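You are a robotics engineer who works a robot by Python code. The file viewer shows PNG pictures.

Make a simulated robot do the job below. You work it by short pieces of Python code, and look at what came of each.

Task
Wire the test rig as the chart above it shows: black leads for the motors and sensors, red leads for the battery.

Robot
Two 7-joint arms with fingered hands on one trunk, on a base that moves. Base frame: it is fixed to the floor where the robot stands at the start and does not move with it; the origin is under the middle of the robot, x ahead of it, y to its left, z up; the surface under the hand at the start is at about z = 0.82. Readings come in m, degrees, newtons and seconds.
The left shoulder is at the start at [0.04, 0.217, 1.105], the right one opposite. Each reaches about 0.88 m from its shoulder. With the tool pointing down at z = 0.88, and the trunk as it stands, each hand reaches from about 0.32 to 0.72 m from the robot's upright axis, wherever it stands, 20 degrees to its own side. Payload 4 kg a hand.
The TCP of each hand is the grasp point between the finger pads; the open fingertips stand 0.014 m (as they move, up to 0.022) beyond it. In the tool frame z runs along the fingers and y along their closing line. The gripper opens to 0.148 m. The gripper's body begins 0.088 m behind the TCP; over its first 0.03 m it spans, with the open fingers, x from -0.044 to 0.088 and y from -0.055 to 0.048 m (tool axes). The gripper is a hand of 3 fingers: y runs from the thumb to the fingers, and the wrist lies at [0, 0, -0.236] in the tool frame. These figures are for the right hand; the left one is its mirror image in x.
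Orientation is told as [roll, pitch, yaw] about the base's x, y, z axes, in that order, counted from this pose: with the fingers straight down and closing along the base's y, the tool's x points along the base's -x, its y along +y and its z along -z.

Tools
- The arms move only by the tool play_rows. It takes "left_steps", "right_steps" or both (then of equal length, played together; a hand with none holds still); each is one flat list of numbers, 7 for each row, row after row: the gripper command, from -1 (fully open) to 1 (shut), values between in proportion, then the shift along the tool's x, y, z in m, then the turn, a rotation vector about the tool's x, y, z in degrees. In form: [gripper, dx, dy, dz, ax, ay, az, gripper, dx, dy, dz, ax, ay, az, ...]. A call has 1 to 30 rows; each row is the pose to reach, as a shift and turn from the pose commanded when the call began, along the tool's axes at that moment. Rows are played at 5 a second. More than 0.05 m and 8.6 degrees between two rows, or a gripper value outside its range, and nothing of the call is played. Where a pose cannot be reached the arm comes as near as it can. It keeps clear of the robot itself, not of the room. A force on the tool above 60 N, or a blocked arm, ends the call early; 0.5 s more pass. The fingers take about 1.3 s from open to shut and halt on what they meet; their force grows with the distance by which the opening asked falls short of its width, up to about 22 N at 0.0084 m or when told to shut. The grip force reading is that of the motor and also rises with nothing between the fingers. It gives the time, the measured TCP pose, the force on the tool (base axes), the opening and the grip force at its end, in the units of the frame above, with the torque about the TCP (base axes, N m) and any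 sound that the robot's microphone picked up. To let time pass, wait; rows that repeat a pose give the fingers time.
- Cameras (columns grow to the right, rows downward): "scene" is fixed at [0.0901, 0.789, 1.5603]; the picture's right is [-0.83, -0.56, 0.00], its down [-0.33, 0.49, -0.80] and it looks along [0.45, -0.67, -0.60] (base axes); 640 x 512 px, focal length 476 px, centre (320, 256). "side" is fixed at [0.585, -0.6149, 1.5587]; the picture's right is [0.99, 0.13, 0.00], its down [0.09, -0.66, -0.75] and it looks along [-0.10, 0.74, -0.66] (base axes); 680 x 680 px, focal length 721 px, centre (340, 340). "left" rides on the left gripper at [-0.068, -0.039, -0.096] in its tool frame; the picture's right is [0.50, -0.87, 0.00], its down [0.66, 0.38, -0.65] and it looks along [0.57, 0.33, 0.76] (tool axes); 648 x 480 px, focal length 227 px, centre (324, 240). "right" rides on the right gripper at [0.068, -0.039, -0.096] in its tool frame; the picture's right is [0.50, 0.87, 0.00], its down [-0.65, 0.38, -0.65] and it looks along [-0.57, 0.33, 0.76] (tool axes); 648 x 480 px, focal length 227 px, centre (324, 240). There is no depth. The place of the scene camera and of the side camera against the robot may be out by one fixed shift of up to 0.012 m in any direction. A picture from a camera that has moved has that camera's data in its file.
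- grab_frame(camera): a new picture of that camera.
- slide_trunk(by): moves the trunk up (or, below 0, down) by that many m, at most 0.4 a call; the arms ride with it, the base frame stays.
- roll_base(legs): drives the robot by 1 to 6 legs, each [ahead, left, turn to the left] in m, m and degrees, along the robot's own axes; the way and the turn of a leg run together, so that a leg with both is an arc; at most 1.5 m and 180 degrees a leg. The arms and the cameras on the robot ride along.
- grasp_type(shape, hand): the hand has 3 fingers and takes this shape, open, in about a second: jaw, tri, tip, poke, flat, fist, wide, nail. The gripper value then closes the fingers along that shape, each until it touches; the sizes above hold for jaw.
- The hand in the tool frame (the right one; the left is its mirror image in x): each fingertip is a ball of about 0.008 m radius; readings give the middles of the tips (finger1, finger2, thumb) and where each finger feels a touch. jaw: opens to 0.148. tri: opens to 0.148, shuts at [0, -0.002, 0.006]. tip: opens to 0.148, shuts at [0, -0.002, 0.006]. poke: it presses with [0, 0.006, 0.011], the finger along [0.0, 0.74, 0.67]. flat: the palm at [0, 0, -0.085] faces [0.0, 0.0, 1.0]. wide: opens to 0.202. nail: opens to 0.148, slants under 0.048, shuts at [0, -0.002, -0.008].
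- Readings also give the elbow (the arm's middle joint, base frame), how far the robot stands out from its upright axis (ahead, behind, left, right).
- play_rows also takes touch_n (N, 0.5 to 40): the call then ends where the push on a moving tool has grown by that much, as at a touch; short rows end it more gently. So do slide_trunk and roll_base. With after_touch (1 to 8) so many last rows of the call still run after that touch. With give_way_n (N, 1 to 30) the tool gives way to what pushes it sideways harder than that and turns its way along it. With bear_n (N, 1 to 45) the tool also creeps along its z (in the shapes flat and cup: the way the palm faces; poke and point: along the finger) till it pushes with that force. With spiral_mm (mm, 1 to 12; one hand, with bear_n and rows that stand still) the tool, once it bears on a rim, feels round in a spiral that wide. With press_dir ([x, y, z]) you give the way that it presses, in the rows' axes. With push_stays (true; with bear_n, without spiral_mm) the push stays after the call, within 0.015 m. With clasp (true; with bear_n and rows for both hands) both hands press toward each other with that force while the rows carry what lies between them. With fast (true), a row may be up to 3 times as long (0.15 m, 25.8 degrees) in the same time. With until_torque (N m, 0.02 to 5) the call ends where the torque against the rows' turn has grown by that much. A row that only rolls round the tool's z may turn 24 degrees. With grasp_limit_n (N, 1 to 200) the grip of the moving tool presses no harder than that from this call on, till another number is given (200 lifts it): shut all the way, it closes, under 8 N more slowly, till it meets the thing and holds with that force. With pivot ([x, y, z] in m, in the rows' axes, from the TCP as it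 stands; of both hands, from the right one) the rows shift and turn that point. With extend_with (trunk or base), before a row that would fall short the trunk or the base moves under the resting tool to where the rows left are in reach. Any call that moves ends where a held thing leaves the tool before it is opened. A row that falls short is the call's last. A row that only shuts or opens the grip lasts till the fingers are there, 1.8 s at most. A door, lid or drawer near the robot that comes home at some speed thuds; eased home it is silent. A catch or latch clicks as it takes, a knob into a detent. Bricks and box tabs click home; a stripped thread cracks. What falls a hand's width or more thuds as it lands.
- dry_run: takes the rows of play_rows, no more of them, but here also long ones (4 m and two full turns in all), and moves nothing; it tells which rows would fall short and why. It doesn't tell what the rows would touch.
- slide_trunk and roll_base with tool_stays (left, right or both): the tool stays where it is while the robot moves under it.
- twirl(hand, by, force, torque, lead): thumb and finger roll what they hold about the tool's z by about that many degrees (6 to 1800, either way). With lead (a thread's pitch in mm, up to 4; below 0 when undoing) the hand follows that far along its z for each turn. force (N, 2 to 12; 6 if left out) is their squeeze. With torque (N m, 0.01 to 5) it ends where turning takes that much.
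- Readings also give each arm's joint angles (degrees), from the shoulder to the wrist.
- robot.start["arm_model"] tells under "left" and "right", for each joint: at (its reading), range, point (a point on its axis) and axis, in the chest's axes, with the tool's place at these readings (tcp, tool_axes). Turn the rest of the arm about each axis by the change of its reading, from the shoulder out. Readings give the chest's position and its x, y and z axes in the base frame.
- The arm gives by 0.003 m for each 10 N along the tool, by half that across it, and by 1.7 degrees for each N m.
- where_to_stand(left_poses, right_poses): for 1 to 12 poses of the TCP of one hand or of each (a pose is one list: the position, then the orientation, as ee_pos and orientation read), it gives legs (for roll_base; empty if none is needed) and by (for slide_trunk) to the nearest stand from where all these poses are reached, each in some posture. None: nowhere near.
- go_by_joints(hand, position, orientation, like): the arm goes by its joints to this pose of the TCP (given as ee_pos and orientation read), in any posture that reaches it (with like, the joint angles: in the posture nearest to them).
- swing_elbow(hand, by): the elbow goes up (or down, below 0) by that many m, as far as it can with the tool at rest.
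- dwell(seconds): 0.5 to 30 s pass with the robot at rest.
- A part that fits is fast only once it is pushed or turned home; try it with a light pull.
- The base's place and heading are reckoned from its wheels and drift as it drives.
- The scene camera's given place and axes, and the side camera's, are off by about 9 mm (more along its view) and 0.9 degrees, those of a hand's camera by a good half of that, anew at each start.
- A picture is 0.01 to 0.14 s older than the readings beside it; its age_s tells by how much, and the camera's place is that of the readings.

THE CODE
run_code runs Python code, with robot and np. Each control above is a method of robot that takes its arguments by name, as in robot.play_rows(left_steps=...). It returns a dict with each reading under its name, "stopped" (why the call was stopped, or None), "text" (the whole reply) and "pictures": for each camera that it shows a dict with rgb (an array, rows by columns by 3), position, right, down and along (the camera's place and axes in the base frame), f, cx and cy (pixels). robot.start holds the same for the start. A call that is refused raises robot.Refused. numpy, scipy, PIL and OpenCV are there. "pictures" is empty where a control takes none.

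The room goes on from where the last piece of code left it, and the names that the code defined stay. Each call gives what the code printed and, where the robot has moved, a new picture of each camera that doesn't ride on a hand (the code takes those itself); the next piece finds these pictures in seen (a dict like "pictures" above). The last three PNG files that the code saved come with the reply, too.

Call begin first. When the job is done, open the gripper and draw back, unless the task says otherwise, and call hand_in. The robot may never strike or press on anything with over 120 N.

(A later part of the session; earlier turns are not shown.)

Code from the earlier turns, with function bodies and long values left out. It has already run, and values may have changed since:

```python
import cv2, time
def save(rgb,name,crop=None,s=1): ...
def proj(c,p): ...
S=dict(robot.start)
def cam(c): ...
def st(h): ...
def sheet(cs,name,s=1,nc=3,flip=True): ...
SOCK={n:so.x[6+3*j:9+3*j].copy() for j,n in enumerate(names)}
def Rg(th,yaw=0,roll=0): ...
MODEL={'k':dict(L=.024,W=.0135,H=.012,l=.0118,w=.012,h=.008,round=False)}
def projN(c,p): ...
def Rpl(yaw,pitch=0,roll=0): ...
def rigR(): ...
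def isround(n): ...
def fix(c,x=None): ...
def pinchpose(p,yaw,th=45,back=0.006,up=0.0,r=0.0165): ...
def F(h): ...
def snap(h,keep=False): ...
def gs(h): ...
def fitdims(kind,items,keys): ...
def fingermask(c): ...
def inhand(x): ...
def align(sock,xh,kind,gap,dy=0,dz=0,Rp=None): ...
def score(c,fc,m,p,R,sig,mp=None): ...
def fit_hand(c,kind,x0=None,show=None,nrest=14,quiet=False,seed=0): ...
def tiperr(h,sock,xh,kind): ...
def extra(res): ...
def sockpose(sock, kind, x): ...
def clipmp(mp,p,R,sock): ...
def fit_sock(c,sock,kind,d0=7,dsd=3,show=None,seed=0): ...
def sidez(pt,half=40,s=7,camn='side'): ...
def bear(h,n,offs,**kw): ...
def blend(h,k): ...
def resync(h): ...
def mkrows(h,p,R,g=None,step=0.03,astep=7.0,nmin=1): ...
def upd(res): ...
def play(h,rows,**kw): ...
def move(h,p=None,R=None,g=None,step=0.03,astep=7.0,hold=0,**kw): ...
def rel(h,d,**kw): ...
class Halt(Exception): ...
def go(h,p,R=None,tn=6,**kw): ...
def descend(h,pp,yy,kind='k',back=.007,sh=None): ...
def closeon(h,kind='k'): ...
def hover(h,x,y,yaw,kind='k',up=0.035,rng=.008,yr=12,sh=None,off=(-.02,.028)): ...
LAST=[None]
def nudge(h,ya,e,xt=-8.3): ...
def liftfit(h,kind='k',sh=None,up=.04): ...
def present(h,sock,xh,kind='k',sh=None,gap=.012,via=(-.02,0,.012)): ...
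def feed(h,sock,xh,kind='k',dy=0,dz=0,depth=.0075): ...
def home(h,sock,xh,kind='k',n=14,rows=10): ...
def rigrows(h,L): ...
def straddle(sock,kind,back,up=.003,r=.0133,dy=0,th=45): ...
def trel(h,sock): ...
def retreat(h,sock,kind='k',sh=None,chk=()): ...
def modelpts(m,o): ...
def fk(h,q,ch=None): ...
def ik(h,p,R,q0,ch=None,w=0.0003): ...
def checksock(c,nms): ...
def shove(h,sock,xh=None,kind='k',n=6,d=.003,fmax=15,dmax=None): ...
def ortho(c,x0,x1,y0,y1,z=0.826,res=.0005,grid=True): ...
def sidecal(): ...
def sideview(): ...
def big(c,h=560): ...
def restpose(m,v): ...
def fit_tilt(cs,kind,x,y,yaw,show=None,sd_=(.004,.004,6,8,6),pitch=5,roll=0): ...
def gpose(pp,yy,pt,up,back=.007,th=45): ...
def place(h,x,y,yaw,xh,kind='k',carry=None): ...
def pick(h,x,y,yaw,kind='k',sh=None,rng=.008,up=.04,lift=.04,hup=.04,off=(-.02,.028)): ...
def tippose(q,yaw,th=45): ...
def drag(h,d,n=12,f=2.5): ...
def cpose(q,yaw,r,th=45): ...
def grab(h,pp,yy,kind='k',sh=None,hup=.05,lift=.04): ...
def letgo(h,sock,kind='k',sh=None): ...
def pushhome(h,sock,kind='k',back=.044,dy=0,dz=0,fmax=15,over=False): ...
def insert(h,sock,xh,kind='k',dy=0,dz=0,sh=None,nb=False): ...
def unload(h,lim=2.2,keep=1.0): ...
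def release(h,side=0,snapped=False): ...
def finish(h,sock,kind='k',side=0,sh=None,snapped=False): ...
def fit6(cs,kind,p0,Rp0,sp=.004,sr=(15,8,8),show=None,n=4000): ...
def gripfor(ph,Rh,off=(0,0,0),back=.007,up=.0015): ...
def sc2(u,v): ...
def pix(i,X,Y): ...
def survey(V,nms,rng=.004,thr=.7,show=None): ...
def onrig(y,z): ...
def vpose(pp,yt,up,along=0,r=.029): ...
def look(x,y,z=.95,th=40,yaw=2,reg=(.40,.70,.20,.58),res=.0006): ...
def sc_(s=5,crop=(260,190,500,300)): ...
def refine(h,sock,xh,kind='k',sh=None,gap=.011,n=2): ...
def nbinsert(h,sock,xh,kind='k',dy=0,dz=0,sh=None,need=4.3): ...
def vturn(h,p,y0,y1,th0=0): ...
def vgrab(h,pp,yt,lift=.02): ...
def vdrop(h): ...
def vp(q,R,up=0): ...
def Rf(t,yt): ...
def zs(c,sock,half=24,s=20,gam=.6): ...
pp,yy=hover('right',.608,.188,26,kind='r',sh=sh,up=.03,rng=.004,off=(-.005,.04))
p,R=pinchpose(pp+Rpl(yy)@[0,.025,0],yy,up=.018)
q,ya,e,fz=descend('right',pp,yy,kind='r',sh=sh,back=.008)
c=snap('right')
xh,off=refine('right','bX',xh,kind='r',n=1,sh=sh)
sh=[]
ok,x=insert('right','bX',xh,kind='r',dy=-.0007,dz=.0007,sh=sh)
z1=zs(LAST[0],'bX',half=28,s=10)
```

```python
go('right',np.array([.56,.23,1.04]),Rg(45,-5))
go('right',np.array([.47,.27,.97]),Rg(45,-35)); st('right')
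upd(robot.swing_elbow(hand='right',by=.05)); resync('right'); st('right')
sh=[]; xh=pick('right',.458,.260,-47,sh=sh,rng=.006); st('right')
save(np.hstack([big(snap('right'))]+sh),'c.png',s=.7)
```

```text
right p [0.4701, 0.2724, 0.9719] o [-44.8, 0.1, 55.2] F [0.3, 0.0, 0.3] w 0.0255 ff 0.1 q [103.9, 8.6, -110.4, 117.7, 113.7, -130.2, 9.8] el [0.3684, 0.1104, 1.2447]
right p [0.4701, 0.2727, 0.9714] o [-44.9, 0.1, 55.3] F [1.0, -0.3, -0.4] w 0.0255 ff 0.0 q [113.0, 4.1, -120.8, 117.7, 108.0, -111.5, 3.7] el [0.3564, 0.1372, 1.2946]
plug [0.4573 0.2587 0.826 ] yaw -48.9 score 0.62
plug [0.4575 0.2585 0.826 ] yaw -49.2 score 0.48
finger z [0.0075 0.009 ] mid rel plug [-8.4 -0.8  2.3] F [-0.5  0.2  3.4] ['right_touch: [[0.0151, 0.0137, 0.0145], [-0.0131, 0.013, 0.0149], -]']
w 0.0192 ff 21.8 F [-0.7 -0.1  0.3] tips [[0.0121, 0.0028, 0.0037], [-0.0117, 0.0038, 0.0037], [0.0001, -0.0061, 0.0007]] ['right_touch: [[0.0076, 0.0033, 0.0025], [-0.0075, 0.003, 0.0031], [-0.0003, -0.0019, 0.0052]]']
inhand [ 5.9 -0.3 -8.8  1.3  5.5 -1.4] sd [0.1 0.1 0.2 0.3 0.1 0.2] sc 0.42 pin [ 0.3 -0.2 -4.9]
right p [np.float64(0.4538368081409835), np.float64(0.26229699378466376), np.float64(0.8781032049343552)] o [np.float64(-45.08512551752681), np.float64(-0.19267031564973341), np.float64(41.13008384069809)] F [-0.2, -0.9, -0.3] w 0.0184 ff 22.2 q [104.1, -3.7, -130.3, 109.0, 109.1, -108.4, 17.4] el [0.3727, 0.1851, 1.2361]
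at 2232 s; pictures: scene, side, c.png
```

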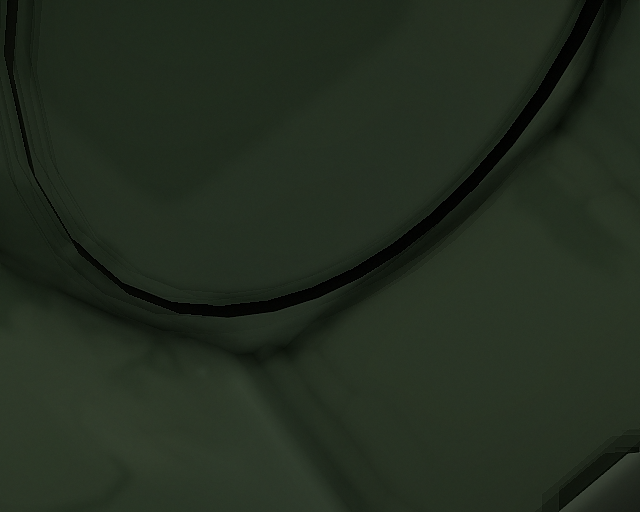

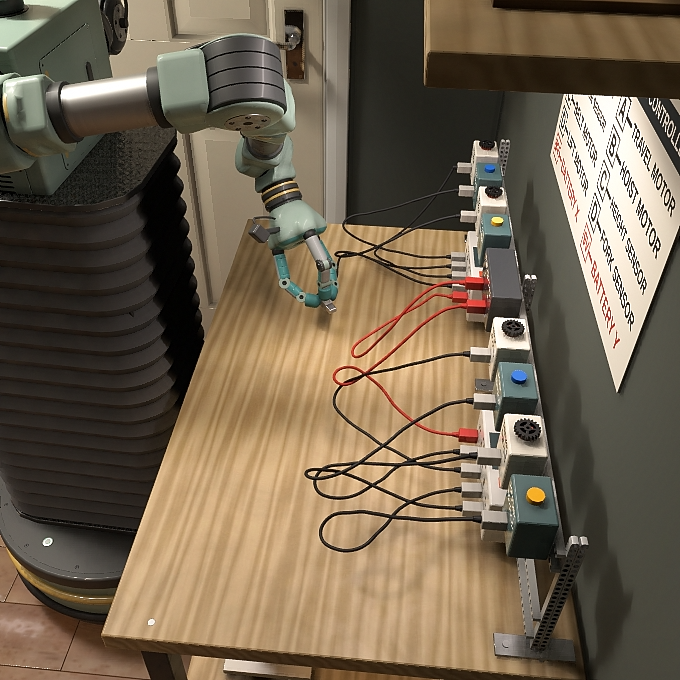

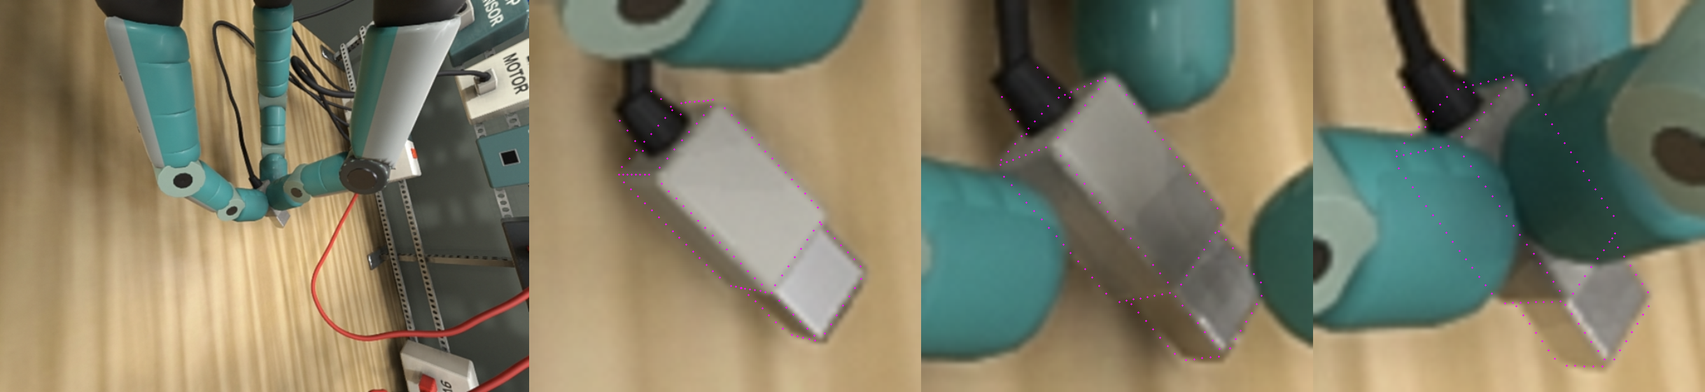

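```python
go('right',np.array([.51,.265,.95]),Rg(45,-25),tn=3,step=.012); print(F('right'))
go('right',np.array([.59,.27,.995]),Rg(42,-3),tn=3,step=.012); print(F('right'))
sh=[]; xh=present('right','colour',xh,sh=sh,via=(-.015,0,.005)); print(F('right'))
xh,off=refine('right','colour',xh,n=1,sh=sh)
save(np.hstack([big(LAST[0])]+sh),'a.png',s=.7)
```

```text
[ 0.2  0.6 -0.7]
[-0.3 -0.3 -0.4]
inhand [ 6.4 -0.5 -9.3  1.6  7.7 -1.9] sd [0.1 0.1 0.1 0.7 0.3 0.2] sc 0.44 pin [ 0.8 -0.3 -4.5]
sock seen [ 0.  -1.   0.2] 0.84 tip [-11.3  -1.   -0.9] q [99.6, 24.5, -107.6, 101.8, 65.3, -79.4, -68.6]
[-0.1  0.1  0.1]
inhand [ 6.6 -0.4 -9.4  2.   9.5 -0.8] sd [0.2 0.1 0.1 0.6 1.3 1. ] sc 0.44 pin [ 0.8 -0.3 -4.5]
seen [ 0.  -0.4 -0.6] 0.85 tip [-11.6   0.6  -0.7]
at 2245 s; pictures: scene, side, a.png
```

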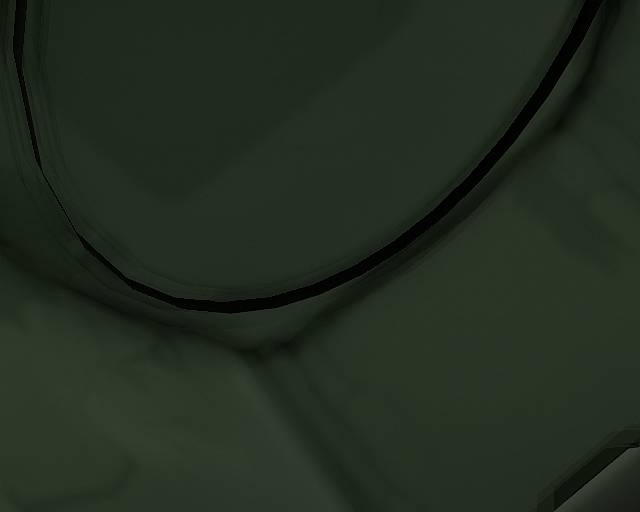

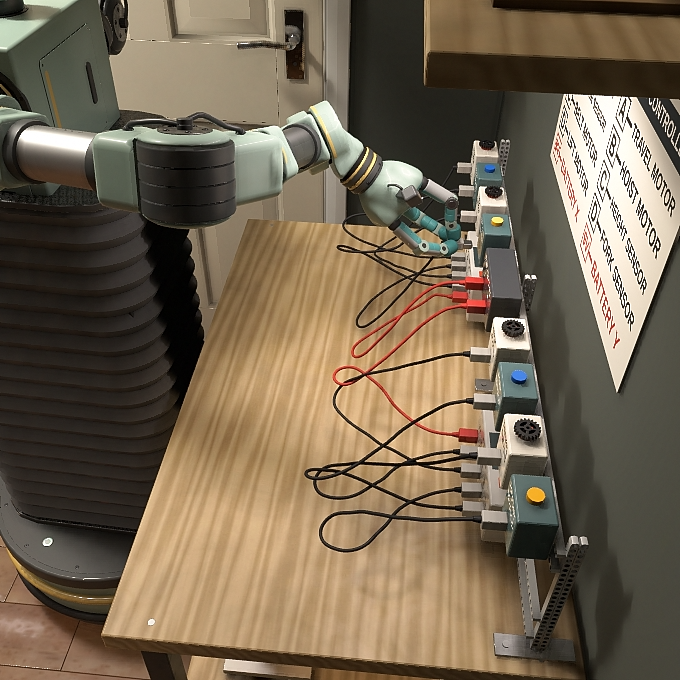

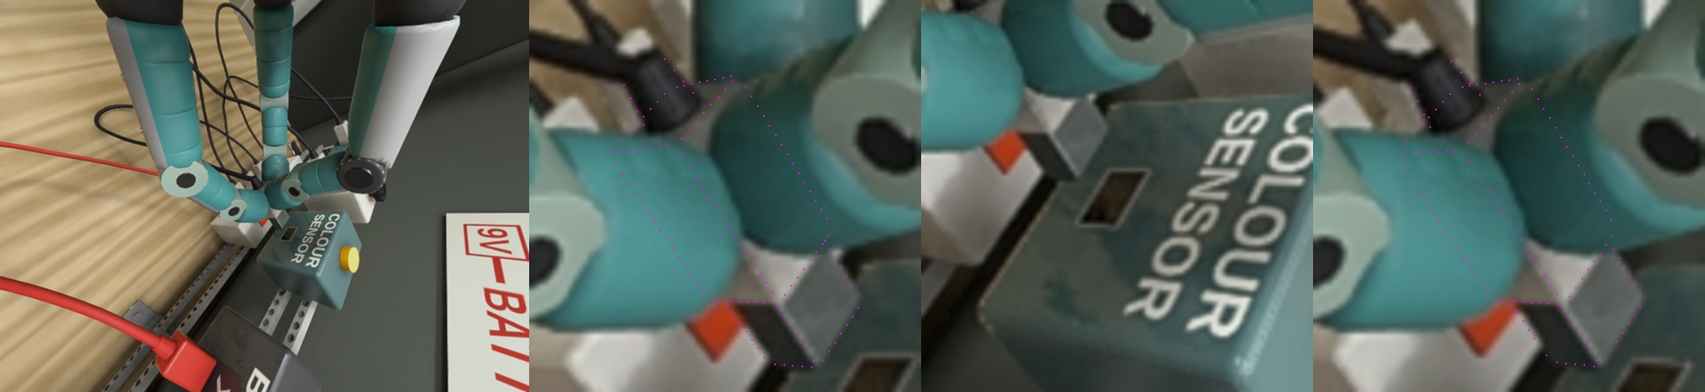

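```python
sh=[]; ok,x=insert('right','colour',xh,dy=-.0005,dz=0,sh=sh); print(ok,x)
if ok or x[0]>4:
    print(finish('right','colour',sh=sh,snapped=ok))
save(np.hstack([big(LAST[0])]+sh),'b.png',s=.8)
```

```text
fed [2.8 0.7 0.1] F [ 0.   1.2 -0.4] stop
  shove [6.5 0.6 0.5] [-3.3  1.7  0.3] 0.0143
  shove [ 6.3 -0.2  1.1] [-6.1  2.3  0.2] 0.0143
  shove [ 7.5 -0.7  0.2] [-9.3  0.6  0.7] 0.0143
>> heard: snap
  shove [12.3  1.   2.4] [-7.3  0.4  0.7] 0.0142
insock colour [11.4  0.6  0.8  0.9 -1.5 -1.7] sd [0.2 0.2 0.1 0.5 0.6 1. ] sc 0.36
True [11.4005  0.5581  0.794   0.9409 -1.5365 -1.7363]
unloaded F [-1.3  0.7  0.1]
w 0.0175 ff 0.0 F [-0.1 -0.6  0. ] tips [[0.0152, 0.0081, 0.0059], [-0.0138, 0.0064, 0.0063], [0.0001, -0.0155, 0.0051]] []
straddle [[-36.9, -8.1, 3.5], [-37.0, 9.1, 3.3], [-23.8, 0.7, 15.6]] [ 0.   0.3 -0.2]
  shove [-34.1   1.1   3.8] [-0.5 -0.7 -0.3] 0.0055
  shove [-30.4   0.1   3.2] [-0.2 -0.7  0.2] 0.0063
  shove [-28.8  -0.3   3.4] [-4.6  0.2 -0.4] 0.0056
  shove [-28.2   0.7   4.2] [-8.1 -0.6  2.1] 0.006
insock colour [11.9 -0.4  0.2 -0.4 -1.1  0.3] sd [0. 0. 0. 0. 0. 0.] sc 0.77
(True, array([11.8707, -0.3615,  0.1616, -0.396 , -1.0687,  0.252 ]))
at 2270 s; pictures: scene, side, b.png
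```

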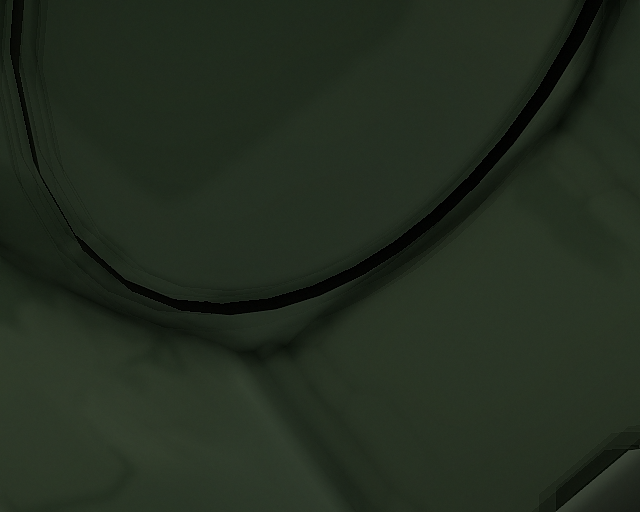

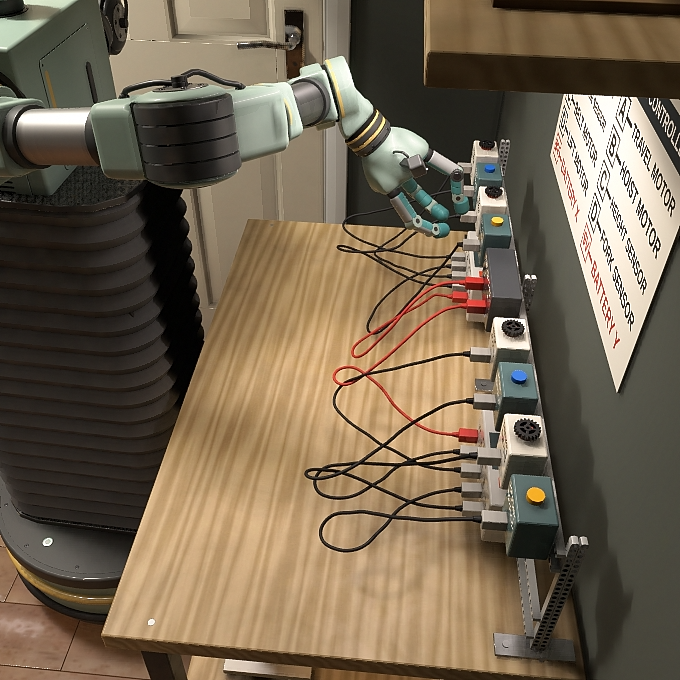

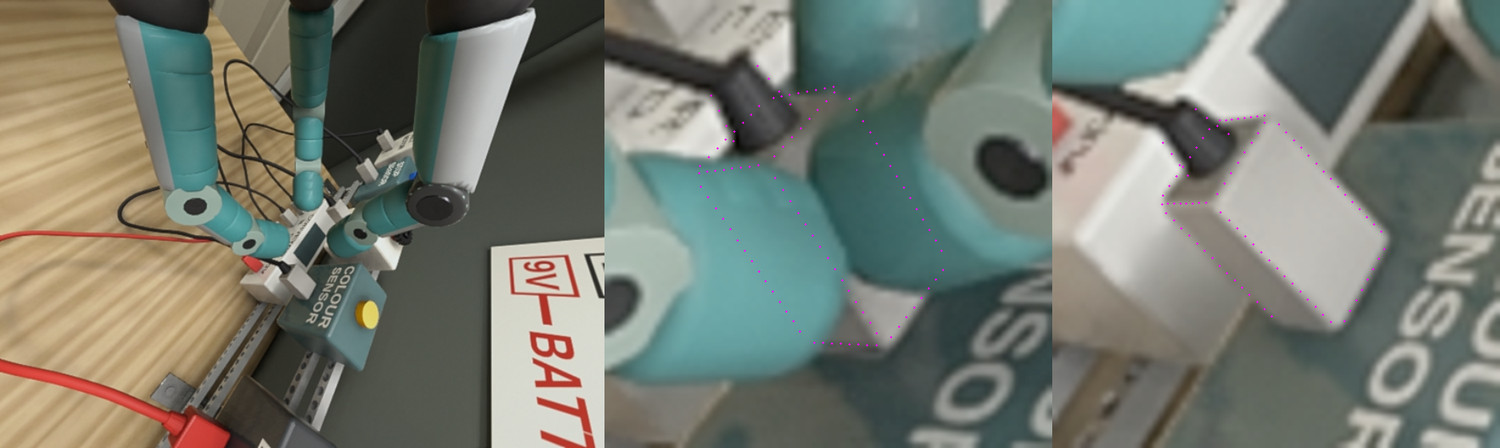

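```python
go('right',np.array([.61,.29,1.05]),Rg(45,2))
go('right',np.array([.615,.545,1.045]),Rg(40,12),g=.45)
V4=[]
for y in [.545,.49,.44,.40,.36,.31,.24,.17,.10,.05,0,-.05,-.11,-.17]:
    go('right',np.array([.632-(y-.1)*.038,y,1.045]),Rg(40,12),hold=3); V4.append(snap('right'))
st('right')
sheet(V4[:6],'a.png',s=1,nc=3); sheet(V4[7:13],'b.png',s=1,nc=3)
```

```text
right p [np.float64(0.643631908731167), np.float64(-0.16987825298052991), np.float64(1.0436582160696368)] o [np.float64(-39.97368416178825), np.float64(0.03548300158582384), np.float64(102.20337214206637)] F [0.2, 0.6, -0.2] w 0.039 ff 0.0 q [82.2, 58.7, -61.8, 60.0, 107.7, -79.7, -172.2] el [0.2266, -0.1608, 1.1587]
at 2325 s; pictures: scene, side, a.png, b.png
```

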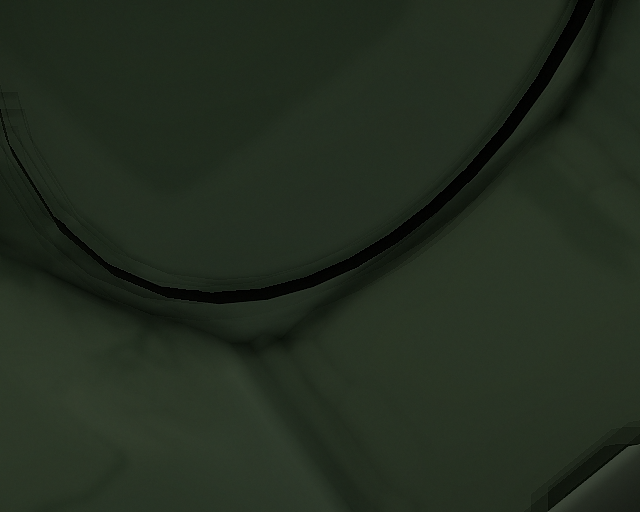

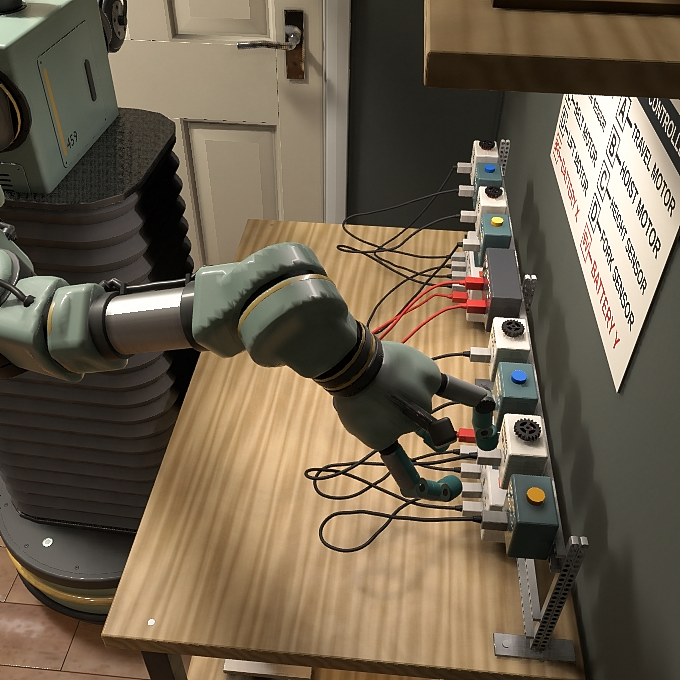

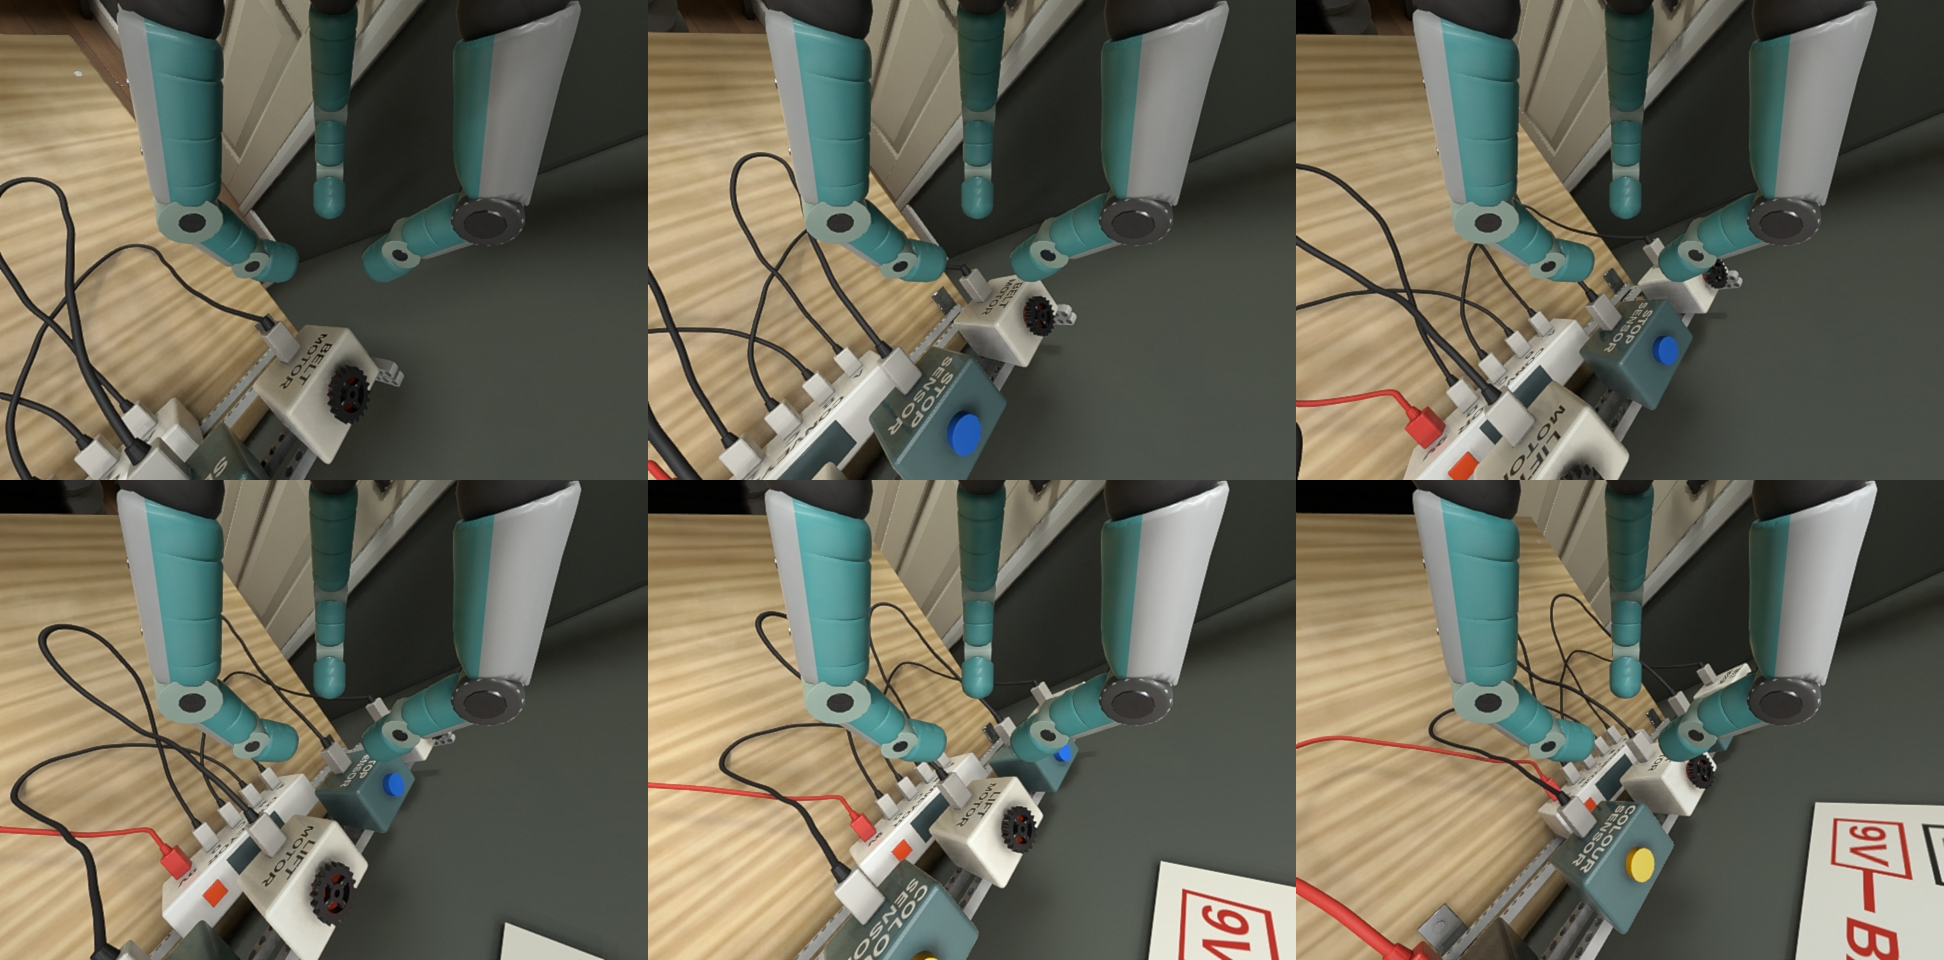

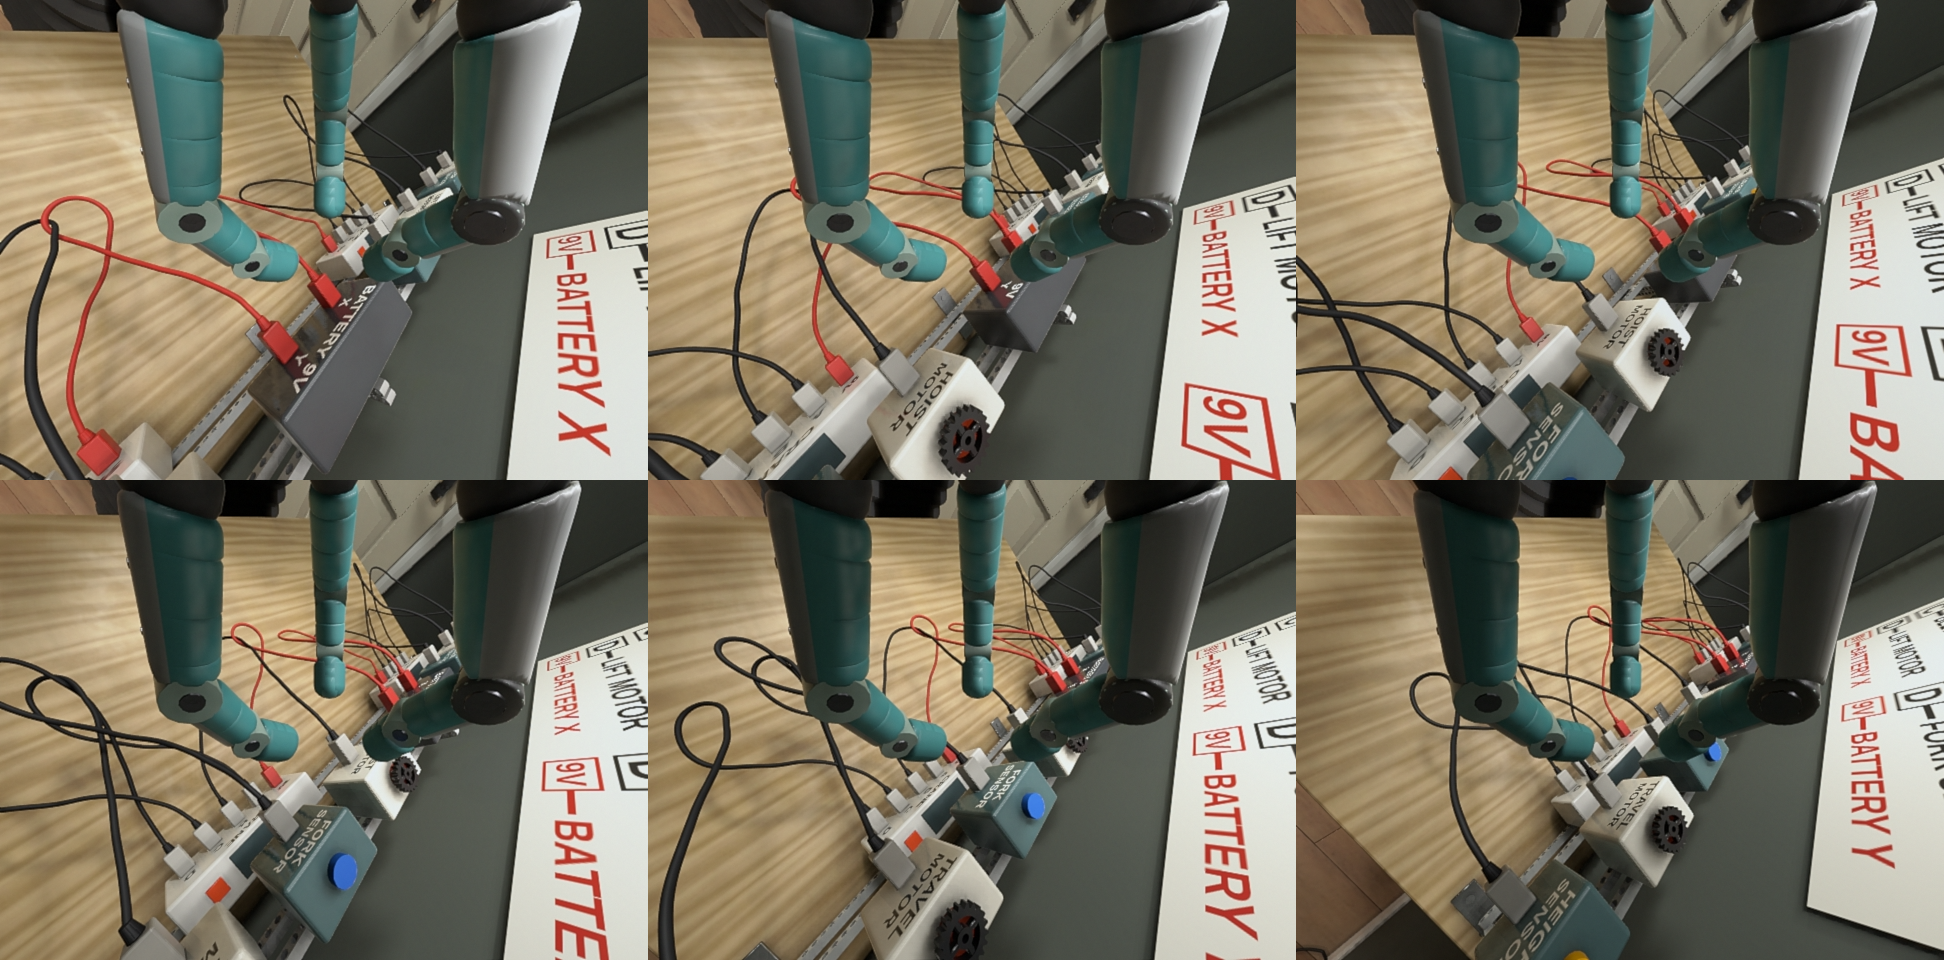

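```python
import io,contextlib
ALL=['belt','stop','lift','colour','bX','bY','hoist','fork','travel','height','cA','cB','cC','cD','c9','k9','kA','kB','kC','kD']
tiles=[]
for n in ALL:
    kind='r' if isround(n) else 'k'; cand=[]
    for c in V4:
        fc=fix(c); u,v=proj(fc,SOCK[n]+[-.012,0,0]); dy=SOCK[n][1]-fc['position'][1]
        if 20<u<628 and 20<v<460 and -.02<dy<.11: cand.append((abs(dy-.03),id(c),c))
    cand=[t[2] for t in sorted(cand,key=lambda t:t[0])[:3]]; out=[]
    for c in cand:
        with contextlib.redirect_stdout(io.StringIO()) as s_: x=fit_sock(c,n,kind,d0=MODEL[kind]['l']*1000-1.5,dsd=2)
        out.append((round(x[0],1),float(s_.getvalue().split('sc')[-1])))
    print(n,[(float(a),b) for a,b in out])
    c=cand[int(np.argmax([o[1] for o in out]))]; fc=fix(c)
    t=np.arange(-.036,.012,.0002); w=np.arange(-.018,.018,.0002); X,Y=np.meshgrid(t,-w)
    Pw=SOCK[n]+X[...,None]*rigR()[:,0]+Y[...,None]*rigR()[:,1]+[0,0,.006]; uv=projN(fc,Pw.reshape(-1,3))
    im=cv2.remap(c['rgb'],(uv[:,0]-.5).reshape(X.shape).astype(np.float32),(uv[:,1]-.5).reshape(X.shape).astype(np.float32),cv2.INTER_CUBIC).copy()
    for xx in(-.0234,0): cv2.line(im,(int((xx+.036)/.0002),0),(int((xx+.036)/.0002),40),(0,255,0),1)
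    cv2.putText(im,n,(4,172),0,.6,(0,255,255),2); tiles.append(im)
save(np.vstack([np.hstack(tiles[i:i+5]) for i in range(0,20,5)]),'c.png',s=1.4)
```

```text
belt [(10.7, 0.57), (10.7, 0.63)]
stop [(11.7, 0.65), (11.7, 0.71), (12.0, 0.59)]
lift [(11.8, 0.72), (10.4, 0.67), (11.7, 0.74)]
colour [(11.8, 0.79), (11.8, 0.81)]
bX [(10.0, 0.85), (10.6, 0.82)]
bY [(10.6, 0.76), (10.3, 0.86)]
hoist [(11.9, 0.73), (11.9, 0.76)]
fork [(11.8, 0.69), (11.8, 0.74), (12.4, 0.74)]
travel [(12.4, 0.69), (11.8, 0.72)]
height [(12.4, 0.81), (11.9, 0.64)]
cA [(11.4, 0.8), (11.3, 0.84), (9.5, 0.72)]
cB [(11.4, 0.84), (11.7, 0.81), (12.2, 0.63)]
cC [(11.7, 0.87), (11.5, 0.89), (10.6, 0.8)]
cD [(10.8, 0.86), (11.6, 0.86), (12.0, 0.64)]
c9 [(10.4, 0.86), (8.8, 0.66)]
k9 [(10.7, 0.83), (10.1, 0.83), (9.4, 0.82)]
kA [(12.0, 0.8), (11.5, 0.56)]
kB [(11.7, 0.78), (12.5, 0.72), (12.7, 0.8)]
kC [(9.5, 0.84), (12.4, 0.83)]
kD [(12.5, 0.69), (11.7, 0.77)]
at 2325 s; pictures: c.png
```

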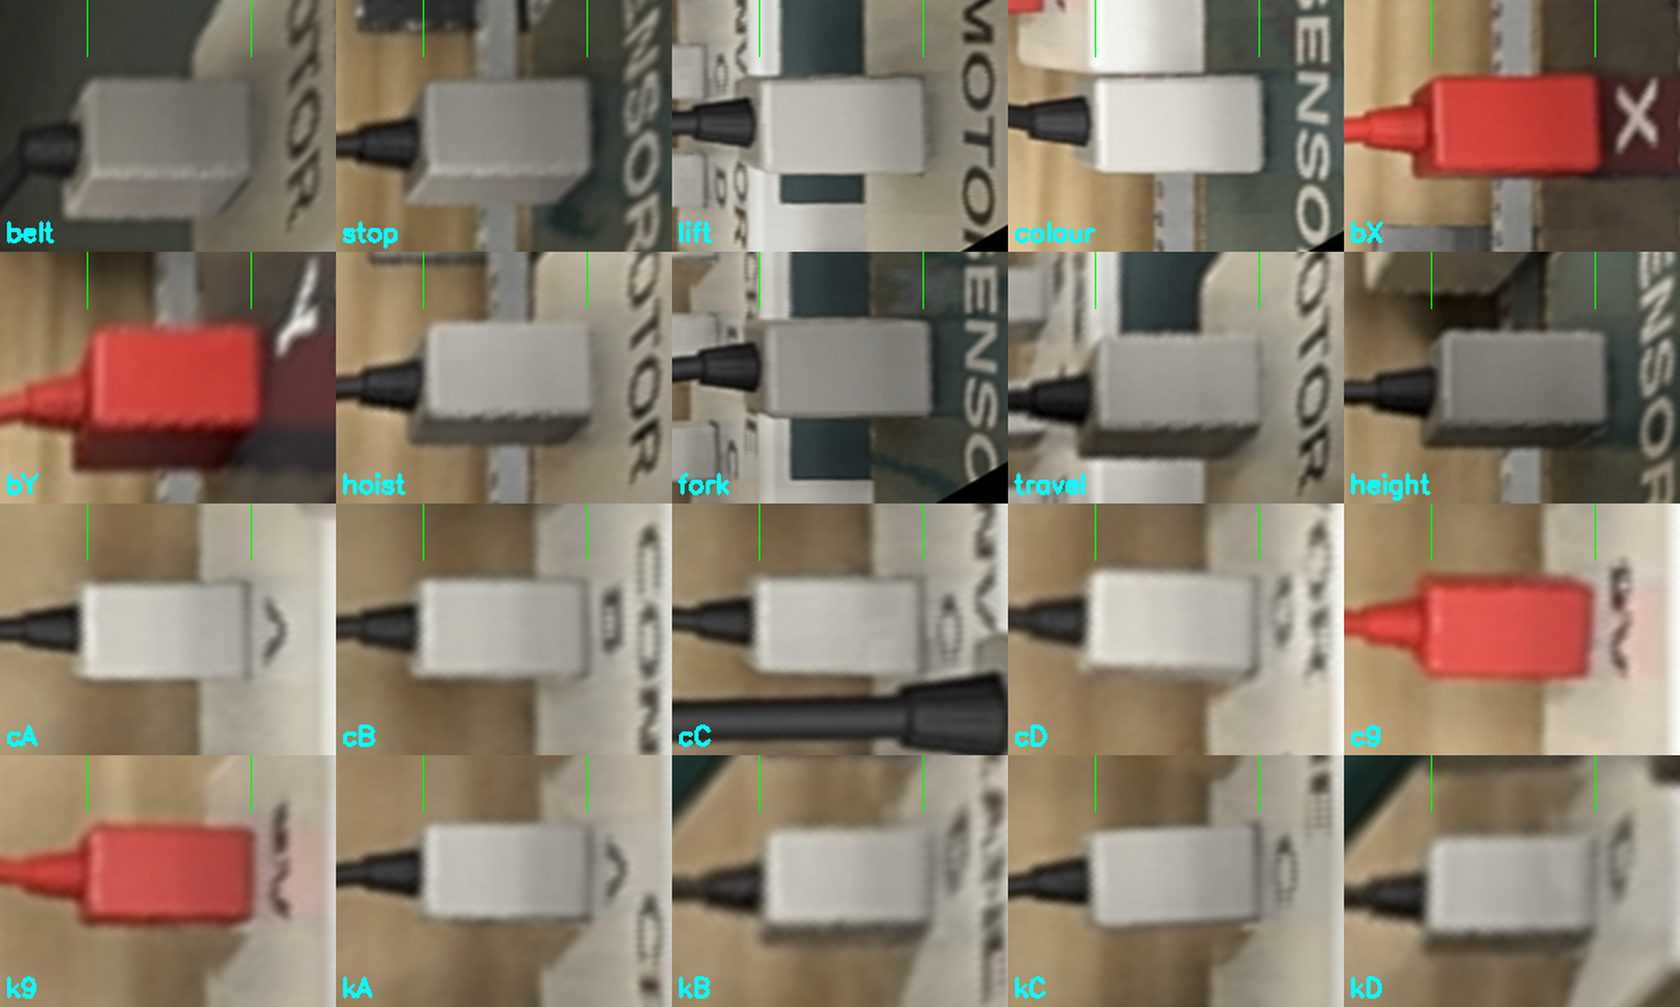

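```python
go('right',np.array([.60,-.10,1.06]),Rg(45,0),g=.65)
go('right',np.array([.59,.2,1.06]),Rg(45,2)); go('right',np.array([.60,.505,1.05]),Rg(45,2))
sh=[]; pushhome('right','belt','k',back=.040,over=True,fmax=11); x=retreat('right','belt','k',sh=sh)
save(np.hstack([big(LAST[0])]+sh),'a.png',s=.8)
```

```text
straddle [[-38.0, -9.9, 2.5], [-37.6, 8.5, 2.7], [-26.3, -1.3, 14.3]] [ 0.3  0.3 -0.1]
  shove [-34.4   0.3   2.4] [ 0.  -0.2  0.3] 0.0056
  shove [-33.8   0.2   2.3] [-0.8  0.7  1.2] 0.0057
  shove [-30.4   0.6   2.4] [-1.2  0.2 -0.5] 0.0062
  shove [-30.4  -1.1   2.7] [-4.4  0.9  1.4] 0.0062
  shove [-29.2   0.6   1.7] [-10.3  -2.3   0.7] 0.006
  shove [-27.4   2.1   2.9] [-15.3  -3.1   0.4] 0.0061
insock belt [11.4 -0.7 -0.   2.8  2.4  0.8] sd [0.  0.  0.1 0.1 0.  0. ] sc 0.62
at 2375 s; pictures: scene, side, a.png
```

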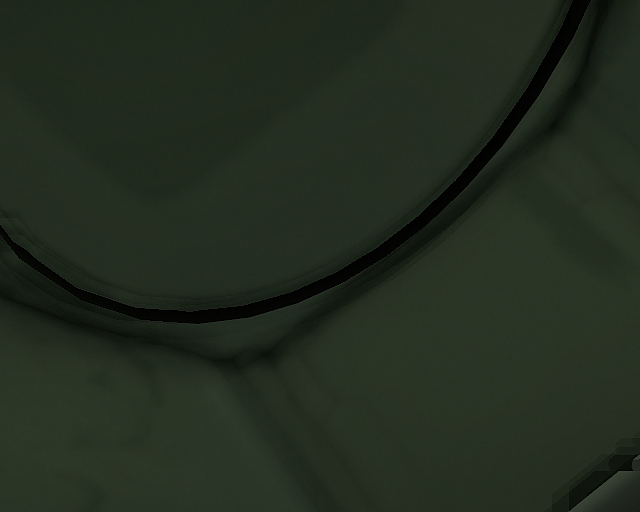

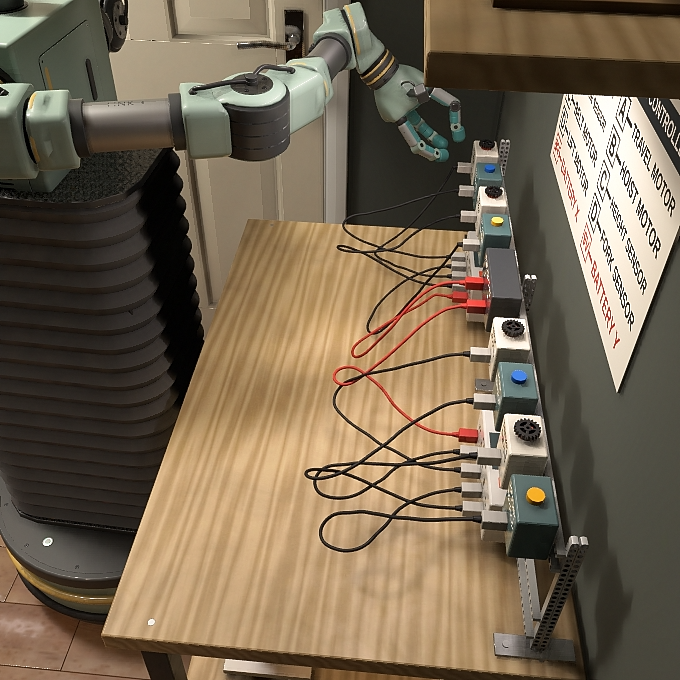

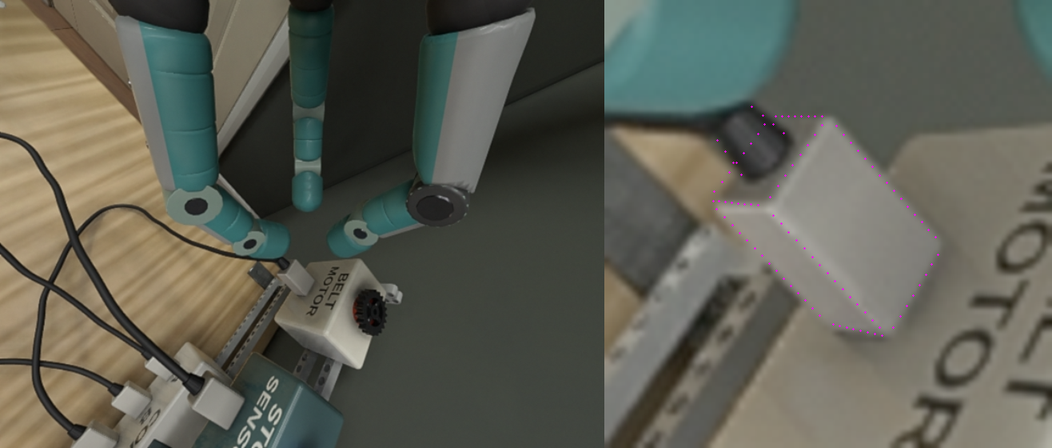

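```python
go('right',np.array([.56,.50,1.07]),Rg(45,2))
go('right',np.array([.50,.42,1.09]),Rg(38,0),g=-1,hold=6); ca=snap('right')
go('right',np.array([.50,.32,1.09]),Rg(38,0),hold=2); cb=snap('right')
go('right',np.array([.47,.22,1.13]),Rg(40,0),hold=1)
res=upd(robot.roll_base(legs=[[0,-.33,0]])); print(res['stopped'],[l for l in S['text'].split('\n') if 'robot x' in l or 'heard' in l]); resync('right'); resync('left')
cc=snap('right'); st('right'); st('left')
save(np.hstack([ca['rgb'][::-1,::-1],cb['rgb'][::-1,::-1]]),'b.png',s=1.45)
save(cam('scene')['rgb'],'c.png',crop=(60,0,440,420),s=3.6)
save(sc_(4,(290,130,580,580)),'d.png')
```

```text
None ['robot x, y, heading: [-0.0289, 0.0289, 0.0]']
right p [np.float64(0.4689012107856603), np.float64(-0.10798242476219035), np.float64(1.131933284670461)] o [np.float64(-39.85391759279626), np.float64(0.047181815595598905), np.float64(90.10026489685063)] F [0.2, 0.5, -0.4] w 0.1478 ff 0.1 q [106.3, 36.2, -78.6, 128.2, 115.7, -122.9, -48.9] el [0.3088, -0.3839, 1.2622]
left p [0.2862, 0.3525, 1.3419] o [0.0, 0.2, -0.2] F [0.8, -0.6, -0.4] w 0.148 ff 0.0 q [1.9, 146.6, 24.2, 90.2, -78.6, 132.0, -117.5] el [0.033, 0.4353, 1.4868]
at 2397 s; pictures: scene, side, b.png, c.png, d.png
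```

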